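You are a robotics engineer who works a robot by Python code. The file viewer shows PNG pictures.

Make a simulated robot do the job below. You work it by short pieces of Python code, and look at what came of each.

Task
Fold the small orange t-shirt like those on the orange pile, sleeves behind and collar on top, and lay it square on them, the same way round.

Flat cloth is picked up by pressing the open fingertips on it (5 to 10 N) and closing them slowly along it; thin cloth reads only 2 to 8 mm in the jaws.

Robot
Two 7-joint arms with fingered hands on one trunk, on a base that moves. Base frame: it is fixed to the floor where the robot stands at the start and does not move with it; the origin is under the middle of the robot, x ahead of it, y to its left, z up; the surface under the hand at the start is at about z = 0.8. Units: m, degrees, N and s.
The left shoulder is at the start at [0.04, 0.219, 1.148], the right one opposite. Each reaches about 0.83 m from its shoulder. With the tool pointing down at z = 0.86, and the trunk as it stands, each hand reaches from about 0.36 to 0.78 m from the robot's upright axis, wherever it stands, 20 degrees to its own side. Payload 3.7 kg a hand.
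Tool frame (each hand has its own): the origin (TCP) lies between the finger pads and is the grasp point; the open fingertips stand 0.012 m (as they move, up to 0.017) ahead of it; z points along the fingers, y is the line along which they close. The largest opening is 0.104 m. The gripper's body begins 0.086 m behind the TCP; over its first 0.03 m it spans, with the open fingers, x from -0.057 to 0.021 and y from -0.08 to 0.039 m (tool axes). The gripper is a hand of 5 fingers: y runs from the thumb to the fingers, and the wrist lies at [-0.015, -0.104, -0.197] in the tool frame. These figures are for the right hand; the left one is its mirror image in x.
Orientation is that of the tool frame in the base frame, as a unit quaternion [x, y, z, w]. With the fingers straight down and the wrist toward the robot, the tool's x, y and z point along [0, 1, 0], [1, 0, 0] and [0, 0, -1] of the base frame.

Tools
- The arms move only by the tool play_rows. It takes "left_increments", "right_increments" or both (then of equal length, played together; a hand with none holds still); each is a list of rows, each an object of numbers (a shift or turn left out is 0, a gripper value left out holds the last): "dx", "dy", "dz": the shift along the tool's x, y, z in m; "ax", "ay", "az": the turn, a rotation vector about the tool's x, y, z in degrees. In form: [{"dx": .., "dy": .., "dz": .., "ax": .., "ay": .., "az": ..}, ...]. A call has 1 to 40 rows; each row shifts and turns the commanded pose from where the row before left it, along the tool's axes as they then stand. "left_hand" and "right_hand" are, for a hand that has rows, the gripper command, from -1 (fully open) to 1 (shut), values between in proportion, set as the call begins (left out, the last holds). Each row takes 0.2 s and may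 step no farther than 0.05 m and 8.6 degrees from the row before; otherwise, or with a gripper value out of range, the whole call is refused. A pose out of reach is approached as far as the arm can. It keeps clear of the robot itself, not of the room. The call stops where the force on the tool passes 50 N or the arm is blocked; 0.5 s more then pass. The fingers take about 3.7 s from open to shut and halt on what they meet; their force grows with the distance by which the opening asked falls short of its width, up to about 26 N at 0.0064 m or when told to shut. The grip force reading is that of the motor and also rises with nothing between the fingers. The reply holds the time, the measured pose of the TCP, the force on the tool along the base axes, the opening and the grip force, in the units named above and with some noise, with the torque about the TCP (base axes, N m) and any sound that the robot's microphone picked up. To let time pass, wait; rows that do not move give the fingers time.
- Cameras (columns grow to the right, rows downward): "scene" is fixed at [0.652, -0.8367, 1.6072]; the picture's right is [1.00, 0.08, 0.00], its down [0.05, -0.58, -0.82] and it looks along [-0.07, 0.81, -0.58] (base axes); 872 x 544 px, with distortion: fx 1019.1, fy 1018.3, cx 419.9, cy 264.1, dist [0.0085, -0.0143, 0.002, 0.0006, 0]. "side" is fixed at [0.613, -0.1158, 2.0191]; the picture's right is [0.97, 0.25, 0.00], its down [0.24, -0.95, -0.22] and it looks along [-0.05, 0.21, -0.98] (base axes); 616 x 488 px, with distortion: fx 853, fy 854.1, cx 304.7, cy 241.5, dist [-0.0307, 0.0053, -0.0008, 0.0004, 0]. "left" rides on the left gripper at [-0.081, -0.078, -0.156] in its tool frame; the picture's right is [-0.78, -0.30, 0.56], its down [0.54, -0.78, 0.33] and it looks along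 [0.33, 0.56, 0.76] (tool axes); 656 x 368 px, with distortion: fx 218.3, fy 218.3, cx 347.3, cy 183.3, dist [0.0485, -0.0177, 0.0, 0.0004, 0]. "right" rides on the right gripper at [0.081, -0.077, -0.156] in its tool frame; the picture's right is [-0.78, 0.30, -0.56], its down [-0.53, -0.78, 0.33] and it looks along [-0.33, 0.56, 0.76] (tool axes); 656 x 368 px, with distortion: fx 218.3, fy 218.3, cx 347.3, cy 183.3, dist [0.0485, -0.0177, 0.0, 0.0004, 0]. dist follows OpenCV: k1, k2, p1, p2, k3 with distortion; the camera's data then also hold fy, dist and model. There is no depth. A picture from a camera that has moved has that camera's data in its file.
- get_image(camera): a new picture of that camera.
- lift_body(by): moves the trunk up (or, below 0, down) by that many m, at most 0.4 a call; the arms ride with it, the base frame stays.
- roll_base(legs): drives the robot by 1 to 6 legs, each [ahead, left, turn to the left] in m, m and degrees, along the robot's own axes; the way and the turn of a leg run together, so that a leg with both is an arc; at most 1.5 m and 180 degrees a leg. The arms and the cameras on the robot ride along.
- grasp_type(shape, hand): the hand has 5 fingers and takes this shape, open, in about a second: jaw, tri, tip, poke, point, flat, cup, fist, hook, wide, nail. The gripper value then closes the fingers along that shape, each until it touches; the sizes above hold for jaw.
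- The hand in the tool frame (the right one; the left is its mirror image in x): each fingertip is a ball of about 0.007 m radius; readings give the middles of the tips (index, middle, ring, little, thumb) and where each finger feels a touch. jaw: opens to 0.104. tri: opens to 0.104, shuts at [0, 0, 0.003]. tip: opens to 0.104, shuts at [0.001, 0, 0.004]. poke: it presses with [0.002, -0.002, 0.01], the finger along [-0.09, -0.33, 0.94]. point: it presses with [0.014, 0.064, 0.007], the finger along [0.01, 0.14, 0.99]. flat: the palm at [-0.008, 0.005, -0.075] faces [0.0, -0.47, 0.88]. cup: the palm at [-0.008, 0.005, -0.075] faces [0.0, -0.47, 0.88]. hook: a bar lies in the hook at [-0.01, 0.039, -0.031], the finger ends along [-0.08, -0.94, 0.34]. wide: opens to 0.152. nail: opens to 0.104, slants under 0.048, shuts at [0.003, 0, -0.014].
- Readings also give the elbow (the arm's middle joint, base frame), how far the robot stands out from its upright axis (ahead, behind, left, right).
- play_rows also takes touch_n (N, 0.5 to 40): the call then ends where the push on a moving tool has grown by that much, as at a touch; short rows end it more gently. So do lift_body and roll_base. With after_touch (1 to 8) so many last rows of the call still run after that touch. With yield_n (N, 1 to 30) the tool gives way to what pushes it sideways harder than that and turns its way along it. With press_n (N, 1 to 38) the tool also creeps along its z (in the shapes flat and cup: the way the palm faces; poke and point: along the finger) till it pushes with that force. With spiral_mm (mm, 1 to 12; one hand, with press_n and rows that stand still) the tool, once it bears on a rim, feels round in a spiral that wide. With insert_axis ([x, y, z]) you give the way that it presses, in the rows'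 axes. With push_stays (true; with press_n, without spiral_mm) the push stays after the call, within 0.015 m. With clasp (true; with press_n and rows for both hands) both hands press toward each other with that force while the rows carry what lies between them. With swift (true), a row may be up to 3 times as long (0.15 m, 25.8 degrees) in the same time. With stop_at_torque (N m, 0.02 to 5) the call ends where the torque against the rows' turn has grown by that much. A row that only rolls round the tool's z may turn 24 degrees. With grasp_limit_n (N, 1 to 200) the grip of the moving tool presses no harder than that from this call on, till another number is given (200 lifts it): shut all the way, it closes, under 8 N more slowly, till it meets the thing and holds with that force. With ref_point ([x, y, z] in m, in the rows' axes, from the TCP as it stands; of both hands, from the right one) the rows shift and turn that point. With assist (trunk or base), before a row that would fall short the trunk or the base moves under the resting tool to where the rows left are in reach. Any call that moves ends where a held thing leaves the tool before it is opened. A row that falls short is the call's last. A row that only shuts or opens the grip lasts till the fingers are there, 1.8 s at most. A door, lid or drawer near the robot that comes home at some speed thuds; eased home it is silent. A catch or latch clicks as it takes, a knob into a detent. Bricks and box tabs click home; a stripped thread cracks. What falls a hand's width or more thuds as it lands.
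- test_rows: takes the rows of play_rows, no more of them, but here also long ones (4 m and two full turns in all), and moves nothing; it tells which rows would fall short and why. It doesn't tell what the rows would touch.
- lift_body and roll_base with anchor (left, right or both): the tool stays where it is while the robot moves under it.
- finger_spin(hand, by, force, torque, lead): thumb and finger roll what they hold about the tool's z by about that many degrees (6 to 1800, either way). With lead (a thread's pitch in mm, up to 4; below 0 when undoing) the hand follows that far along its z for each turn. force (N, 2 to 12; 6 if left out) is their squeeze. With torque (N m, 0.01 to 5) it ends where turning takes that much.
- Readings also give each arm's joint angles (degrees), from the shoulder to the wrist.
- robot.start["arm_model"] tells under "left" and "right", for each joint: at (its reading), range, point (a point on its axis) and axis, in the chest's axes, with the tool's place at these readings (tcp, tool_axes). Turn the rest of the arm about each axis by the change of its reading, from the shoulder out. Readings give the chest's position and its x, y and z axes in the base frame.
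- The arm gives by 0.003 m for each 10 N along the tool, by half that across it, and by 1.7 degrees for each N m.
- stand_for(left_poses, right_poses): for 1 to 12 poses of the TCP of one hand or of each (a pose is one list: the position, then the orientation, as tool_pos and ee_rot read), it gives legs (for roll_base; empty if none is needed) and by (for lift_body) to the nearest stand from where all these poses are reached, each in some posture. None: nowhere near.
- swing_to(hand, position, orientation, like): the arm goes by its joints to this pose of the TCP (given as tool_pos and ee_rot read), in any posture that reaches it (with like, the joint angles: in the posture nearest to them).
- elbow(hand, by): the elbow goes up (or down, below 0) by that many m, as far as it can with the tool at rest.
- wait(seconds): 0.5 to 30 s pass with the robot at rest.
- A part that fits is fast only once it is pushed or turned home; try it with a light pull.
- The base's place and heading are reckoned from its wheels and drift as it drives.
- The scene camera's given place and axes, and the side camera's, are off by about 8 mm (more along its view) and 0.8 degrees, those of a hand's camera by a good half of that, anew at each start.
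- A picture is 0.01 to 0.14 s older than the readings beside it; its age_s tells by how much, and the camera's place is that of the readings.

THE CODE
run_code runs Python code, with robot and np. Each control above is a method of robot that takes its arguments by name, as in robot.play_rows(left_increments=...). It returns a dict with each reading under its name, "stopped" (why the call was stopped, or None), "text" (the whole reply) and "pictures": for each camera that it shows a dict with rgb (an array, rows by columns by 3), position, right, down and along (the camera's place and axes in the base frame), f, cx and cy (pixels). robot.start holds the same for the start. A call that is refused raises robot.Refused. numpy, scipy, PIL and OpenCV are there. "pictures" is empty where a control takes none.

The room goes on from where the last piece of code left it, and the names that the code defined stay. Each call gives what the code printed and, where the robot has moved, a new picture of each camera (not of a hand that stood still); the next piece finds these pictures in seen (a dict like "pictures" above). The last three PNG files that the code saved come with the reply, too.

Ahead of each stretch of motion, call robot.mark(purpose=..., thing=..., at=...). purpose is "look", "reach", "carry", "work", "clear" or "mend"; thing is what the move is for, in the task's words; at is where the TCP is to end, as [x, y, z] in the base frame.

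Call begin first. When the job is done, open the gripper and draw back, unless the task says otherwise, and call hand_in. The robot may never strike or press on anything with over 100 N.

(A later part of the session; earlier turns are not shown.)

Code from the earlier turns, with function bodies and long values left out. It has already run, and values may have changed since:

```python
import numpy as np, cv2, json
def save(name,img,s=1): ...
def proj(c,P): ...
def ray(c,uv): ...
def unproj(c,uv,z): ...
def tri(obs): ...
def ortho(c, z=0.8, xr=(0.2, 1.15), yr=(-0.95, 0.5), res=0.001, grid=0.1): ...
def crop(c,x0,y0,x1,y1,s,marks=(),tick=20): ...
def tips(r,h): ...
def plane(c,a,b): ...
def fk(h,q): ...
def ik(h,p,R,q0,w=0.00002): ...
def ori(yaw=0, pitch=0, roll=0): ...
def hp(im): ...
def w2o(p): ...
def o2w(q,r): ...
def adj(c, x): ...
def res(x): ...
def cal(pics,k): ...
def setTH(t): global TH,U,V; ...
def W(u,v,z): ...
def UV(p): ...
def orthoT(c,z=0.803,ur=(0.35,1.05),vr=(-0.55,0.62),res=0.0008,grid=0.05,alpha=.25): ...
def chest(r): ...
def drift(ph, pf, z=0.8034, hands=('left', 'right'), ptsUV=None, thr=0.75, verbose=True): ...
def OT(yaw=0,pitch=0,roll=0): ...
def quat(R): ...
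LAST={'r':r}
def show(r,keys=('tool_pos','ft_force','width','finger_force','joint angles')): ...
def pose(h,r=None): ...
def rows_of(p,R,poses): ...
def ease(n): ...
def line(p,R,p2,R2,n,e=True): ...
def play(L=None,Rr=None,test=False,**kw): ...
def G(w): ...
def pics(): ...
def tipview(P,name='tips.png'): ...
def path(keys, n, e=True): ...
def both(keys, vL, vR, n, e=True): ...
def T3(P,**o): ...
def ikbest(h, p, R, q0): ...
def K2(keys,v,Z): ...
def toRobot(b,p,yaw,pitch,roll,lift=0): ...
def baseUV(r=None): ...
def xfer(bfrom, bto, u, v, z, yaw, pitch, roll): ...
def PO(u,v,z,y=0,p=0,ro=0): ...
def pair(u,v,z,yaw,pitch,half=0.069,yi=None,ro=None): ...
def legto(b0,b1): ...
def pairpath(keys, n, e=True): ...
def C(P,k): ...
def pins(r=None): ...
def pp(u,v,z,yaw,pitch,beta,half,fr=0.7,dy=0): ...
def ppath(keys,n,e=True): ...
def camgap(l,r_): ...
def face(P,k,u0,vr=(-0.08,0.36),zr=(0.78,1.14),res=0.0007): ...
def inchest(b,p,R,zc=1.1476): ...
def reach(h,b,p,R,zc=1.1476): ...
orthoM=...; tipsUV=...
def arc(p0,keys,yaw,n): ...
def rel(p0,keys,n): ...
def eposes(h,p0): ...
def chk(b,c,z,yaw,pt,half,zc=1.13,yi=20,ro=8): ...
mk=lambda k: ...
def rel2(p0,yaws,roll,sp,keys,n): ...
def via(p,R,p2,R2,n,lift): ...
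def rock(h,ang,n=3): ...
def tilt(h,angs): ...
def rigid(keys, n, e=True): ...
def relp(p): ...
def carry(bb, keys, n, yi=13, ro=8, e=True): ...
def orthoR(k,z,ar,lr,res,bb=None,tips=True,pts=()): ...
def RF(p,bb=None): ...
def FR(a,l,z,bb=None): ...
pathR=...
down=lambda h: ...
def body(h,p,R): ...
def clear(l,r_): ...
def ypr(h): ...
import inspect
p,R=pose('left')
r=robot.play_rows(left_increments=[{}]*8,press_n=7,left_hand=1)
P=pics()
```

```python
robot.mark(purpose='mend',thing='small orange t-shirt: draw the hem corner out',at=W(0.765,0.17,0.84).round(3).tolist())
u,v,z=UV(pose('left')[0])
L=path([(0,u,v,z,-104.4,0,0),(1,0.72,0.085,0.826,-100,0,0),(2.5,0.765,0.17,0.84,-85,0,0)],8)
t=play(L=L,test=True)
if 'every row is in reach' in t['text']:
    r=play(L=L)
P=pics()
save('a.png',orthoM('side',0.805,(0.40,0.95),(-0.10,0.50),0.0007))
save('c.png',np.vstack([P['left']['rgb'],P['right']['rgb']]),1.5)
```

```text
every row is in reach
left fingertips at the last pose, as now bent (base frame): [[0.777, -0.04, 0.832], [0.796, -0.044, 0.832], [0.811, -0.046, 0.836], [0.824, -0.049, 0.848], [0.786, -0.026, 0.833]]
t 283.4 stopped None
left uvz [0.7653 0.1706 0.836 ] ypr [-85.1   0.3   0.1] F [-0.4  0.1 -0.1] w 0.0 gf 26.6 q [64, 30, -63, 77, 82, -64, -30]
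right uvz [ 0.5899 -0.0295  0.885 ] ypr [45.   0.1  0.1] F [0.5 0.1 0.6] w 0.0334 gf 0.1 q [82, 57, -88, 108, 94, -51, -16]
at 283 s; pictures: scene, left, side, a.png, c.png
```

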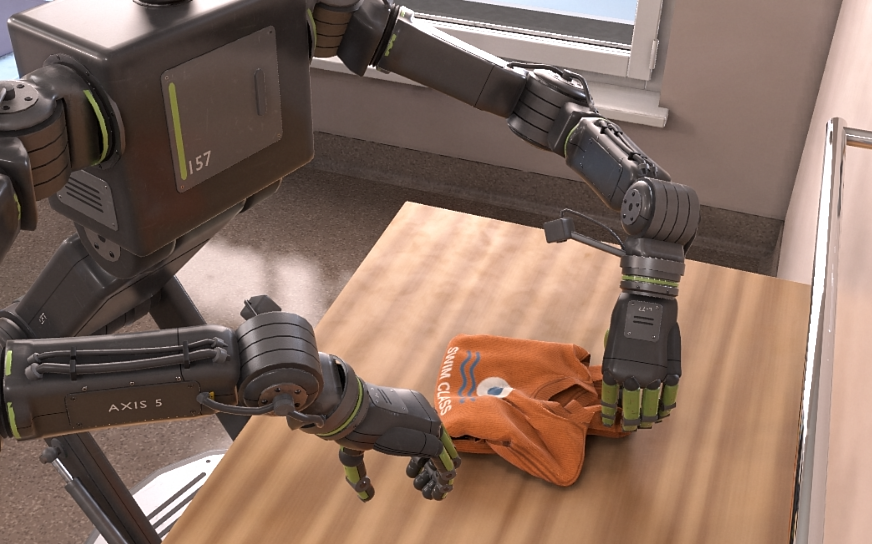

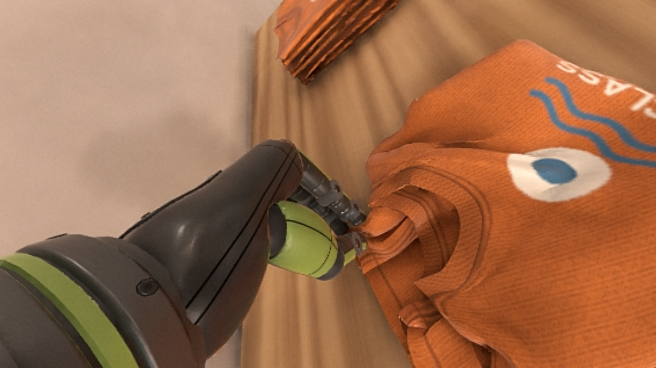

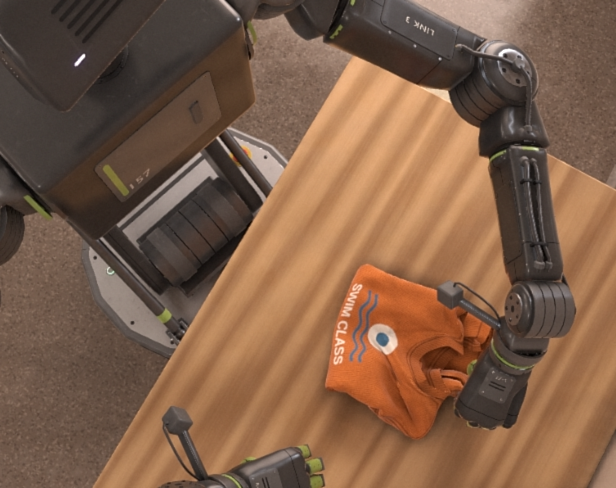

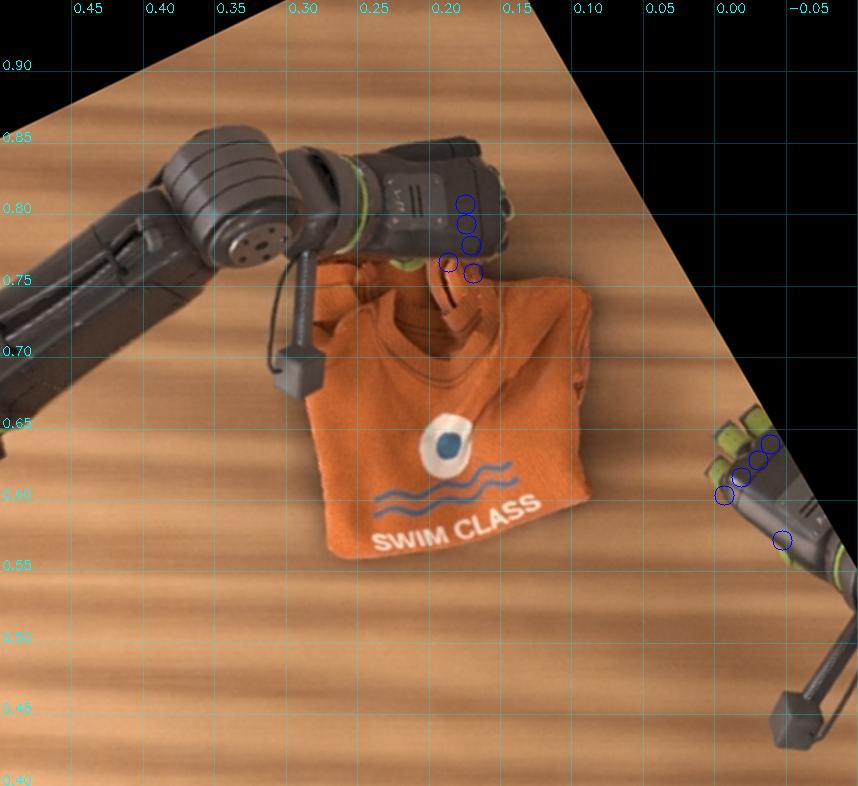

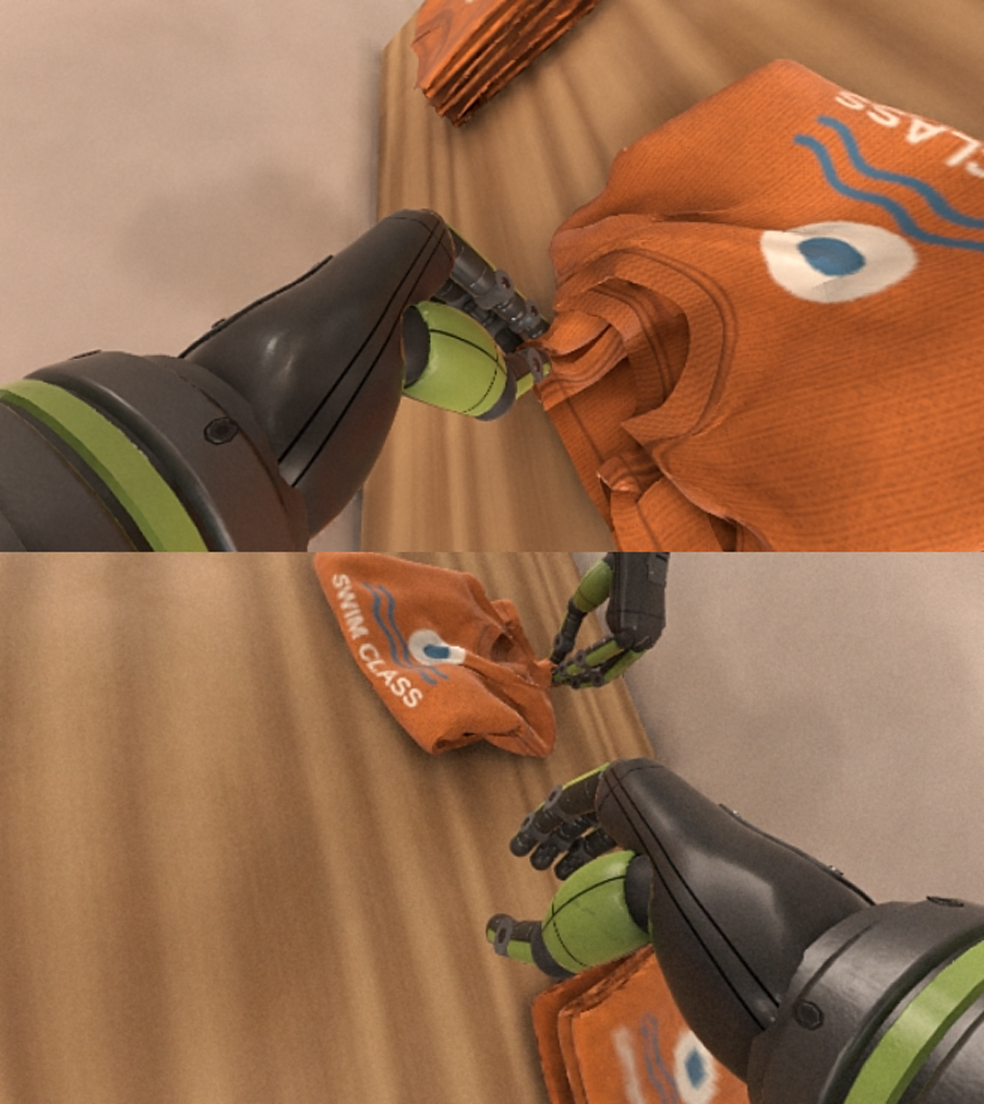

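```python
save('a.png',np.hstack([orthoM('side',0.812,(0.62,0.82),(0.03,0.25),0.0004),orthoM('scene',0.812,(0.62,0.82),(0.03,0.25),0.0004)]))
save('b.png',crop(P['scene'],420,320,690,500,4))
save('c.png',np.hstack([crop(P['right'],220,0,420,160,4),]))
l=pose('left')
for yaw in (45,60,75,90):
    out=[]
    for lp,lyaw,lv,lz in ((0,-85,0.17,0.836),(20,-85,0.18,0.84),(20,-60,0.18,0.84),(30,-70,0.19,0.845)):
        l=(W(0.765,lv,lz),OT(lyaw,lp,0));r_=(W(0.73,0.108,0.816),OT(yaw,0,0))
        out.append((round(clear(l,r_),3),round(camgap(l,r_),3)))
    print(yaw,out,reach('right',baseUV(),*r_,1.128))
```

```text
45 [(np.float64(-0.016), np.float64(0.156)), (np.float64(-0.004), np.float64(0.212)), (np.float64(0.004), np.float64(0.152)), (np.float64(0.005), np.float64(0.208))] (array([ 62.63479749,  17.99370794, -67.27554716,  75.27231725,
        70.41109693, -59.48753211, -14.87021265]), np.float64(4.659737004736208e-06))
60 [(np.float64(-0.019), np.float64(0.183)), (np.float64(-0.002), np.float64(0.241)), (np.float64(0.001), np.float64(0.183)), (np.float64(0.008), np.float64(0.238))] (array([ 60.97761855,  13.60251806, -59.6481486 ,  66.64525526,
        77.26116286, -67.53710105, -38.48368265]), np.float64(5.8300091310530135e-06))
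75 [(np.float64(-0.021), np.float64(0.208)), (np.float64(-0.006), np.float64(0.267)), (np.float64(-0.002), np.float64(0.211)), (np.float64(0.009), np.float64(0.266))] (array([ 61.95105211,   8.03144885, -54.22556809,  55.60808714,
        80.89399633, -77.00628794, -59.18585828]), np.float64(7.21340092452322e-06))
90 [(np.float64(-0.022), np.float64(0.228)), (np.float64(-0.01), np.float64(0.29)), (np.float64(-0.005), np.float64(0.237)), (np.float64(-0.004), np.float64(0.291))] (array([ 65.43505405,   1.31412573, -50.75421383,  41.16383224,
        81.71717947, -86.28616043, -78.96796782]), np.float64(1.0800634171397352e-05))
at 283 s; pictures: a.png, b.png, c.png
```

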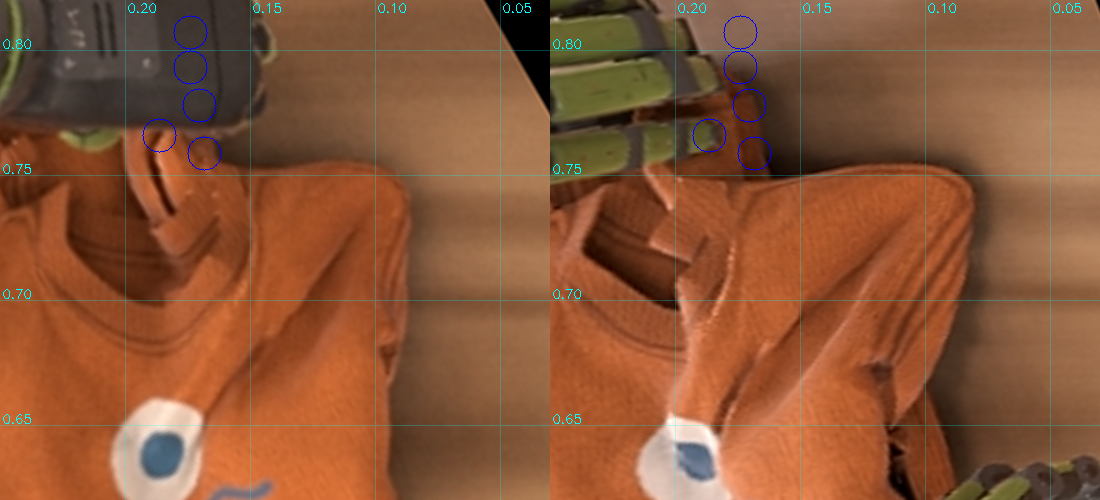

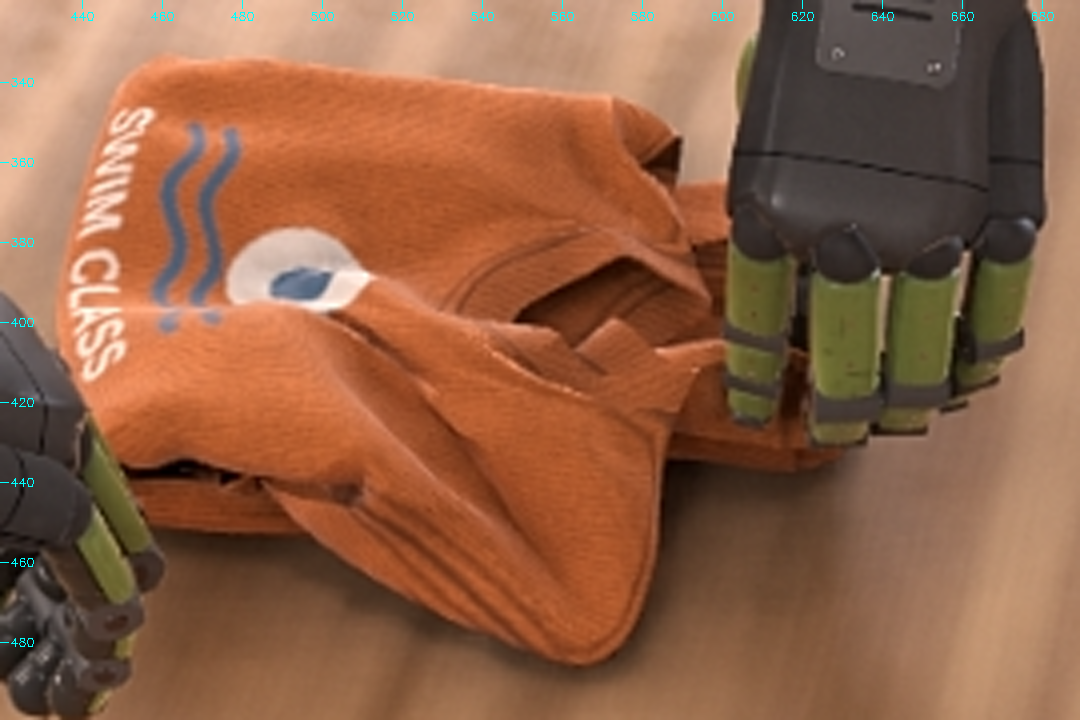

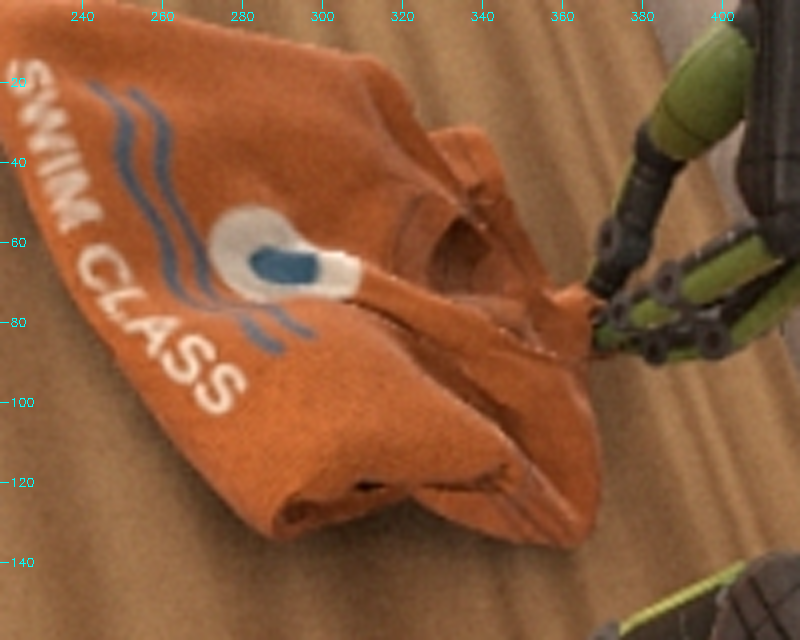

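```python
robot.mark(purpose='reach',thing='small orange t-shirt: shoulder corner',at=W(0.728,0.105,0.816).round(3).tolist())
u,v,z=UV(pose('left')[0]);y,p_,ro=ypr('left')
L=path([(0,u,v,z,y,p_,ro),(1,0.767,0.180,0.838,-68,24,0),(1.3,0.767,0.181,0.838,-67,25,0)],9)
u,v,z=UV(pose('right')[0]);y,p_,ro=ypr('right')
Rr=path([(0,u,v,z,y,p_,ro),(1,0.67,0.04,0.872,52,0,0),(2,0.724,0.092,0.843,58,0,0)],9)
print([round(clear(a,b),3) for a,b in zip(L,Rr)])
t=play(L,Rr,test=True)
if 'every row is in reach' in t['text']:
    r=play(L,Rr,right_hand=G(0.036))
P=pics()
save('a.png',np.hstack([orthoM('side',0.812,(0.62,0.82),(0.03,0.25),0.0004),orthoM('right',0.812,(0.62,0.82),(0.03,0.25),0.0004)]))
save('c.png',np.vstack([P['left']['rgb'],P['right']['rgb']]),1.5)
```

```text
[np.float64(0.159), np.float64(0.139), np.float64(0.117), np.float64(0.095), np.float64(0.073), np.float64(0.053), np.float64(0.035), np.float64(0.022), np.float64(0.014)]
every row is in reach
left fingertips at the last pose, as now bent (base frame): [[0.782, -0.035, 0.836], [0.801, -0.032, 0.835], [0.815, -0.027, 0.838], [0.829, -0.021, 0.85], [0.788, -0.018, 0.829]]
right fingertips at the last pose, as now bent (base frame): [[0.737, -0.084, 0.838], [0.748, -0.097, 0.838], [0.76, -0.109, 0.842], [0.771, -0.118, 0.854], [0.703, -0.123, 0.839]]
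t 286.4 stopped None
left uvz [0.7676 0.1807 0.8384] ypr [-67.   24.6  -0.1] F [-0.6  0.3  0.6] w 0.0 gf 25.4 q [46, 42, -56, 95, 70, -33, -12]
right uvz [0.7244 0.0911 0.8421] ypr [58.1 -0.2  0.2] F [ 0.5 -0.1  0.6] w 0.0334 gf 0.1 q [78, 22, -86, 72, 99, -54, -34]
at 286 s; pictures: scene, right, left, side, a.png, c.png
```

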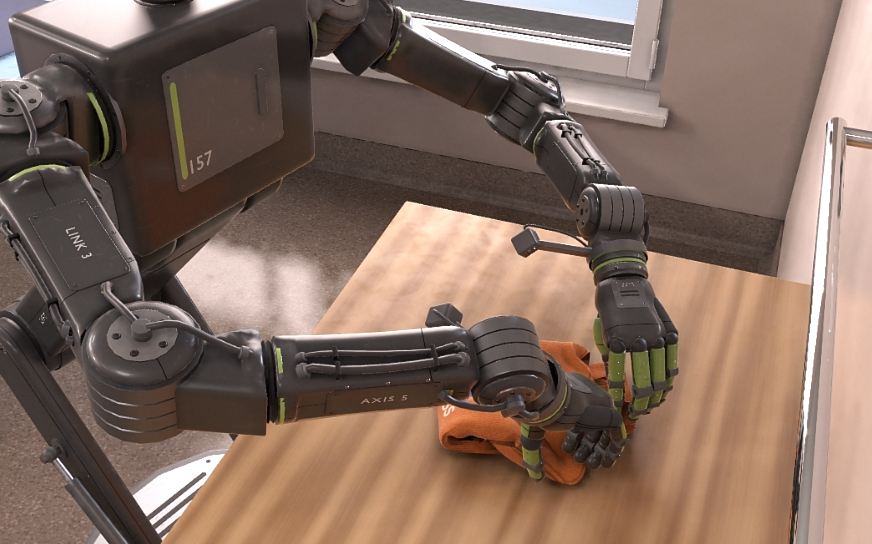

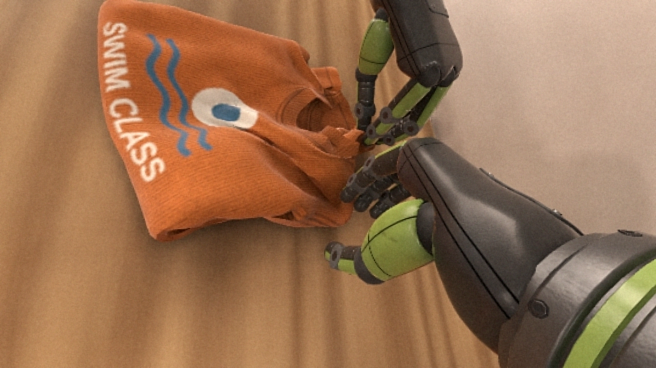

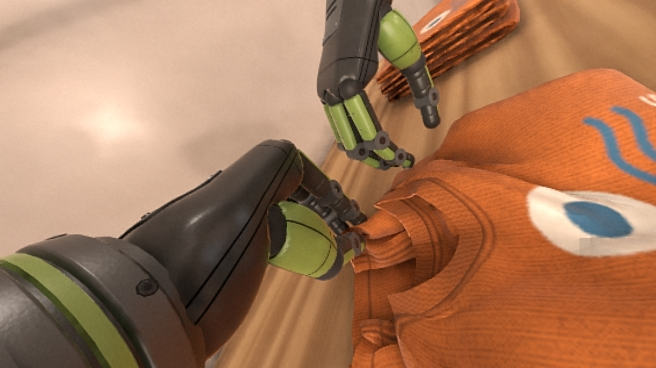

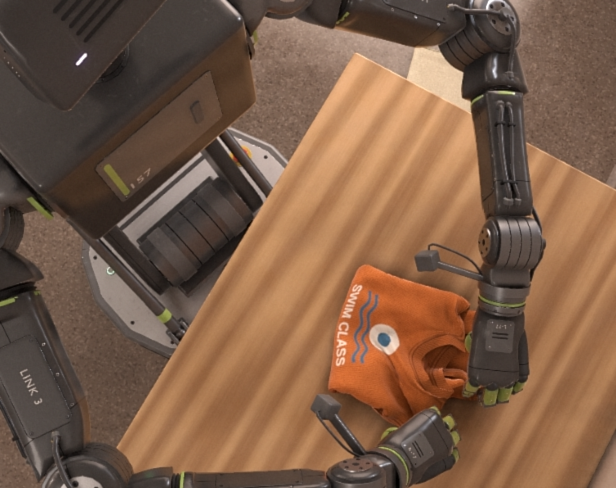

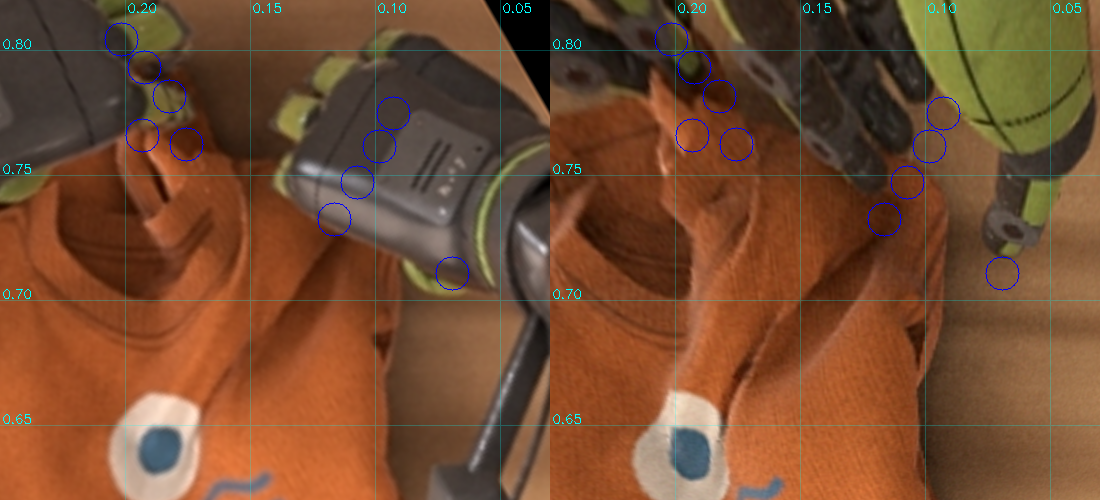

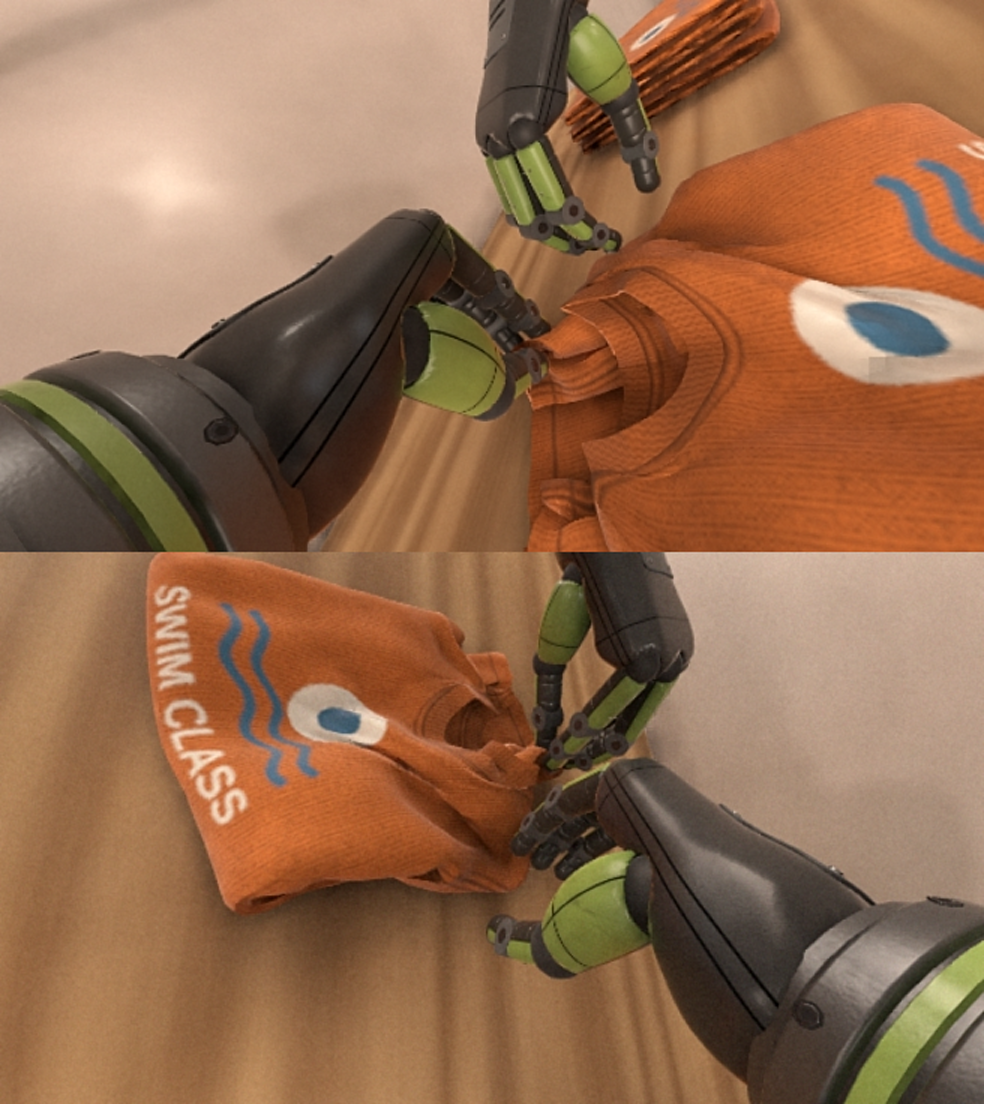

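```python
p,R=pose('right')
r=play(Rr=path([(0,*UV(p),58,0,0),(1,0.7255,0.104,0.835,58,0,0),(2,0.7255,0.1065,0.824,58,0,0)],3))
r=robot.play_rows(right_increments=[{}]*5,press_n=7);show(r)
P=pics();i0=orthoM('right',0.808,(0.66,0.80),(0.05,0.21),0.0003)
r=robot.play_rows(right_increments=[{}]*8,press_n=7,right_hand=1);show(r)
P=pics()
save('a.png',np.hstack([i0,orthoM('right',0.808,(0.66,0.80),(0.05,0.21),0.0003)]))
tipview(P)
```

```text
t 287.4 stopped None
left uvz [0.7672 0.1805 0.8381] ypr [-67.   24.6  -0.1] F [-0.5  0.3  0.3] w 0.0 gf 25.4 q [46, 42, -56, 95, 70, -33, -12]
right uvz [0.7253 0.1071 0.824 ] ypr [58.1  0.1  0. ] F [0.6 0.1 0.9] w 0.0334 gf 0.0 q [77, 20, -88, 71, 99, -51, -33]
t 288.9 stopped None
left uvz [0.7666 0.1808 0.8383] ypr [-67.   24.6  -0.1] F [-0.6  0.3  0.3] w 0.0 gf 26.4 q [46, 42, -56, 95, 70, -33, -12]
right uvz [0.7266 0.1075 0.8152] ypr [58.2  0.5 -0. ] F [-1.   0.5  6.2] w 0.0335 gf 0.0 q [76, 20, -88, 70, 98, -50, -34]
t 292.3 stopped None
left uvz [0.7667 0.181  0.8383] ypr [-67.   24.8  -0.1] F [-0.6  0.3  0.3] w 0.0 gf 25.3 q [46, 42, -56, 95, 70, -33, -12]
right uvz [0.7271 0.1076 0.8159] ypr [58.   0.4 -0.3] F [1.4 0.5 7.3] w 0.0 gf 26.1 q [76, 20, -88, 70, 98, -50, -34]
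at 292 s; pictures: scene, right, side, a.png, tips.png
```

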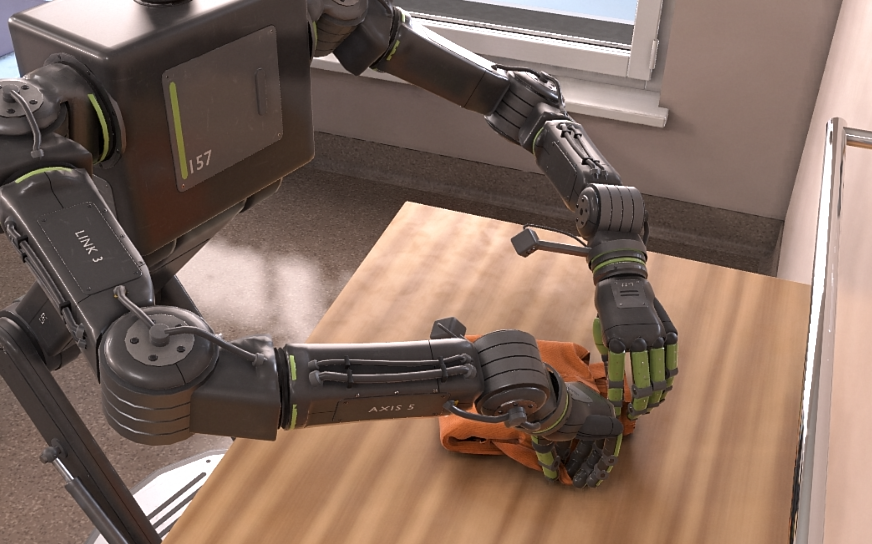

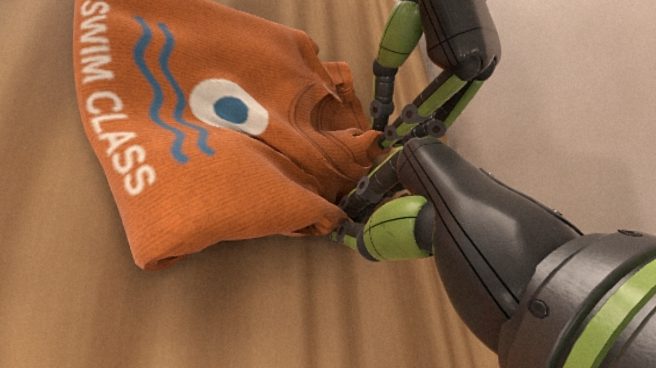

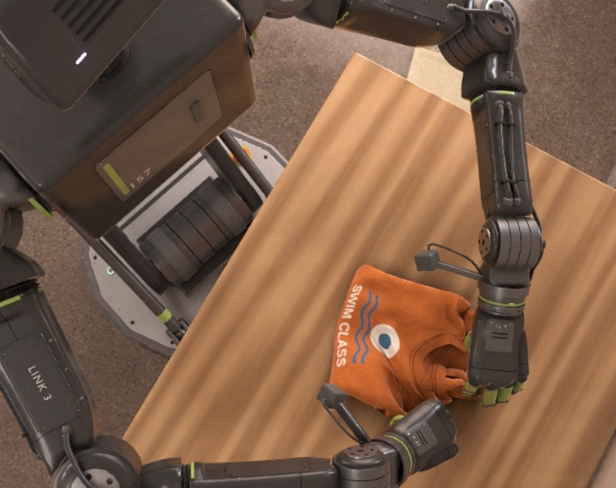

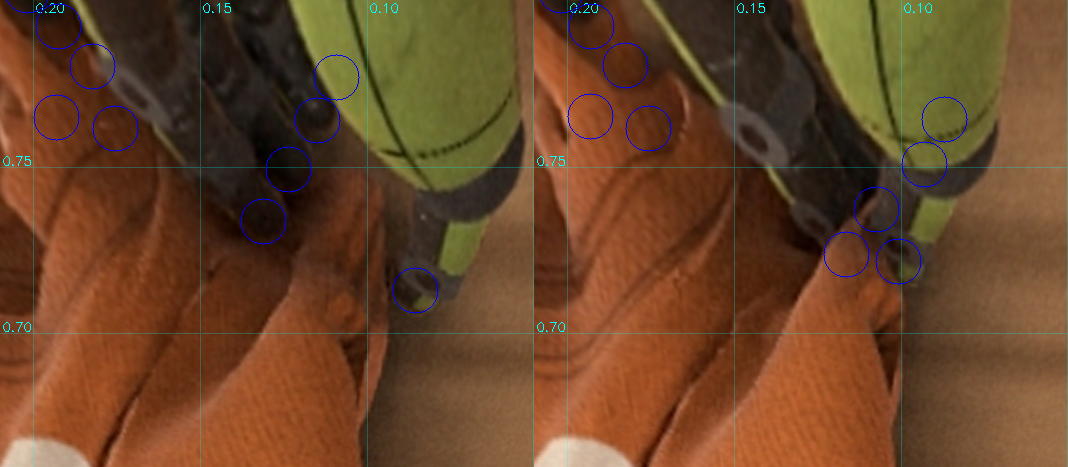

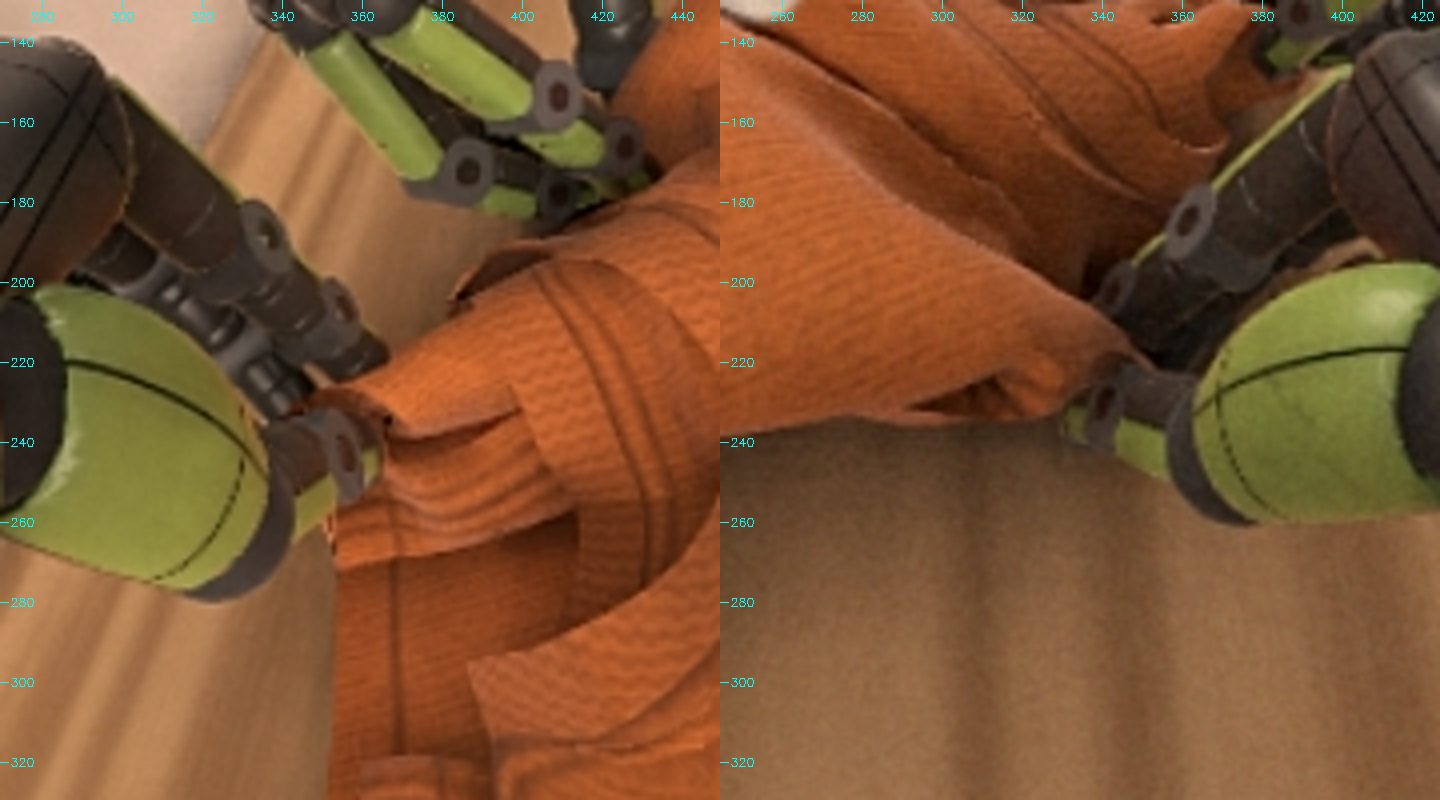

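```python
pl=RF(pose('left')[0]);pr=RF(pose('right')[0]);bb=baseUV();print(pl,pr)
yl=ypr('left');yr=ypr('right')
robot.mark(purpose='mend',thing='small orange t-shirt: lift and spread it by the side fold',at=FR(0.49,0.21,1.17).round(3).tolist())
L=pathR([(0,*pl,yl[0]-bb[2],yl[1],yl[2]),(1,0.555,0.125,0.90,-42,20,0),(2,0.52,0.165,1.03,-22,12,0),(3,0.49,0.21,1.17,-8,10,0)],18)
Rr=pathR([(0,*pr,yr[0]-bb[2],yr[1],yr[2]),(1,0.54,-0.005,0.895,62,3,0),(2,0.515,-0.055,1.03,35,7,0),(3,0.49,-0.11,1.175,14,10,0)],18)
print([round(clear(a,b),3) for a,b in zip(L,Rr)]);print([round(camgap(a,b),3) for a,b in zip(L,Rr)])
t=play(L,Rr,test=True)
if 'every row is in reach' in t['text']:
    r=play(L,Rr)
P=pics()
save('c.png',np.vstack([P['left']['rgb'],P['right']['rgb']]),1.5)
```

```text
[0.56292439 0.09623608 0.8383    ] [0.54861351 0.01408957 0.8159    ]
[np.float64(0.01), np.float64(0.015), np.float64(0.019), np.float64(0.023), np.float64(0.03), np.float64(0.04), np.float64(0.052), np.float64(0.068), np.float64(0.089), np.float64(0.113), np.float64(0.129), np.float64(0.128), np.float64(0.13), np.float64(0.133), np.float64(0.136), np.float64(0.14), np.float64(0.145), np.float64(0.149)]
[np.float64(0.21), np.float64(0.21), np.float64(0.21), np.float64(0.21), np.float64(0.21), np.float64(0.208), np.float64(0.206), np.float64(0.2), np.float64(0.192), np.float64(0.184), np.float64(0.179), np.float64(0.179), np.float64(0.18), np.float64(0.183), np.float64(0.186), np.float64(0.191), np.float64(0.195), np.float64(0.199)]
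every row is in reach
left fingertips at the last pose, as now bent (base frame): [[0.788, 0.099, 1.167], [0.801, 0.113, 1.166], [0.809, 0.126, 1.17], [0.818, 0.137, 1.182], [0.782, 0.116, 1.166]]
right fingertips at the last pose, as now bent (base frame): [[0.619, -0.155, 1.168], [0.614, -0.17, 1.168], [0.602, -0.186, 1.172], [0.597, -0.2, 1.184], [0.604, -0.156, 1.166]]
t 297.1 stopped None
left uvz [0.7336 0.3122 1.1701] ypr [-26.6  10.   -0.1] F [-1.  -1.4 -0.4] w 0.0 gf 25.5 q [92, 46, -45, 110, 68, -102, 43]
right uvz [0.6324 0.0088 1.1717] ypr [-4.2  9.6 -0.3] F [0.6 1.2 0.5] w 0.0 gf 26.0 q [118, 42, -82, 108, 81, -82, 55]
at 297 s; pictures: scene, right, left, side, c.png
```

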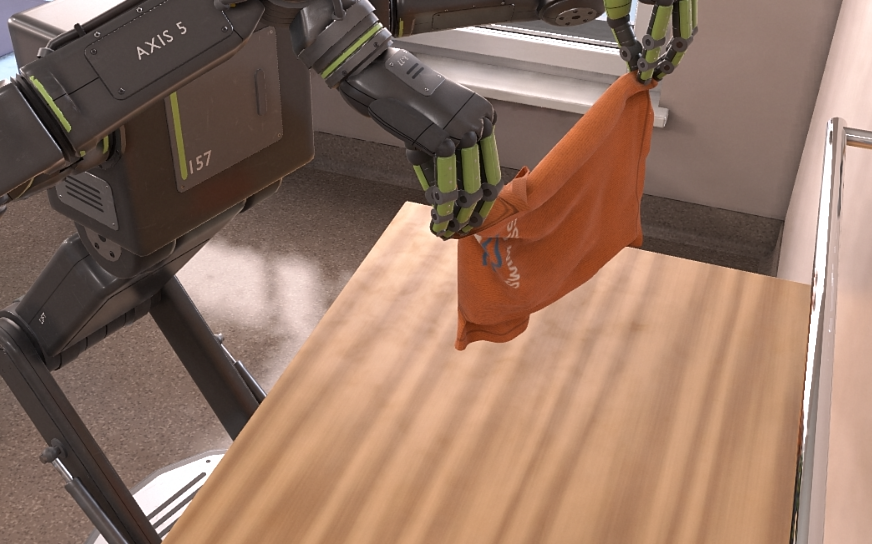

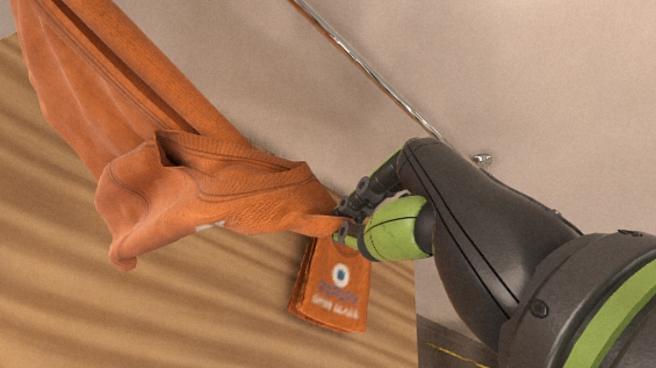

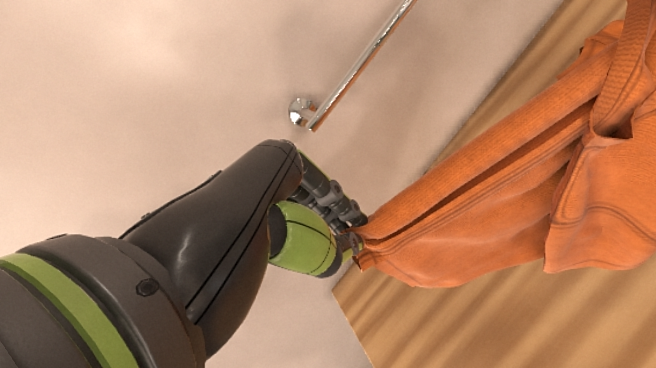

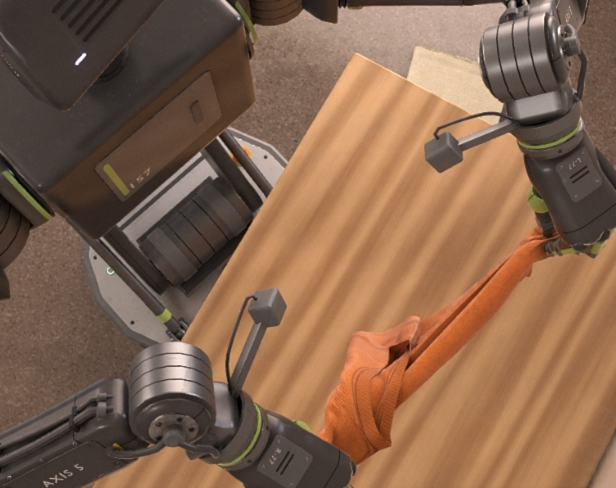

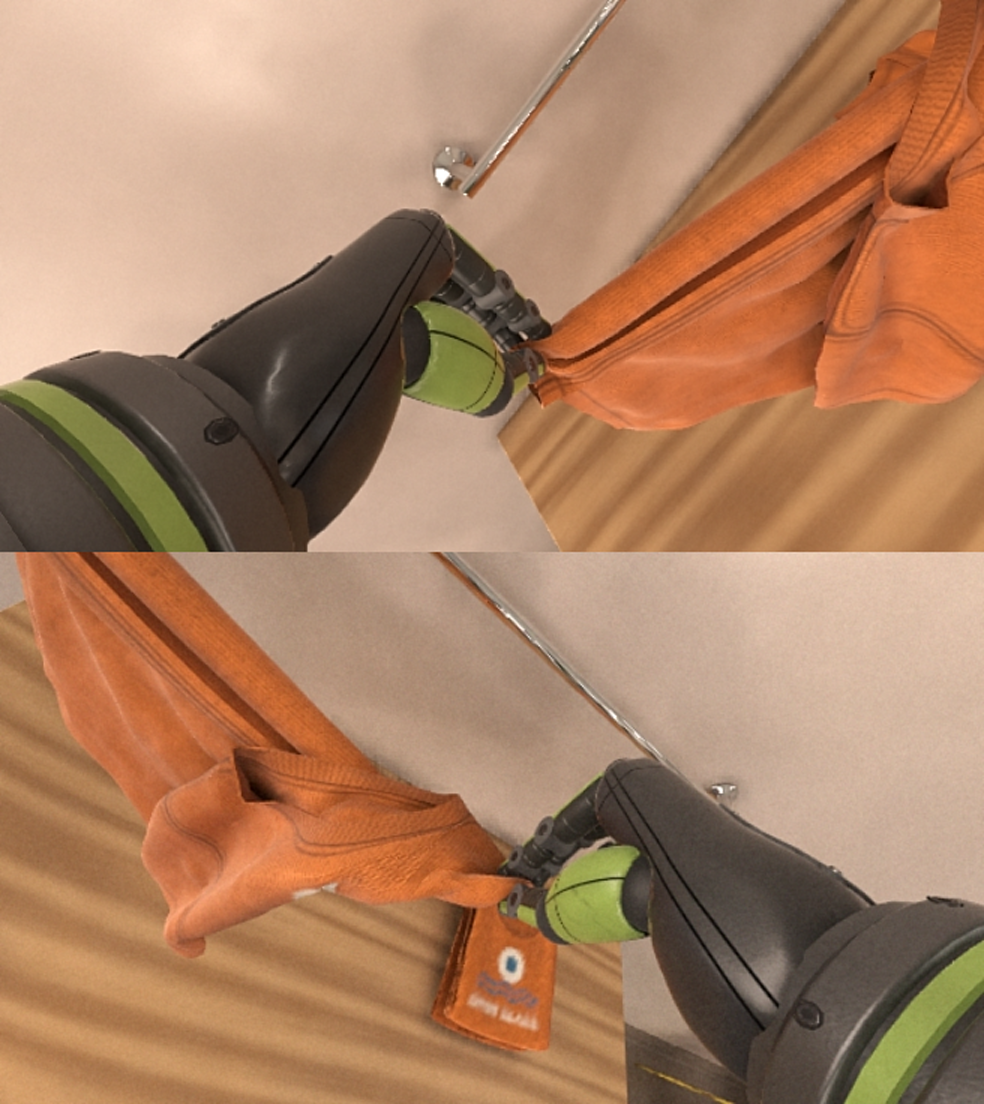

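```python
save('a.png',crop(P['scene'],400,50,700,370,3))
save('b.png',crop(P['right'],60,80,400,300,4))
save('c.png',np.hstack([crop(P['side'],280,220,580,488,2),cv2.resize(crop(P['left'],440,0,656,300,3),None,fx=536/900,fy=536/900)]))
```

```text
at 297 s; pictures: a.png, b.png, c.png
```

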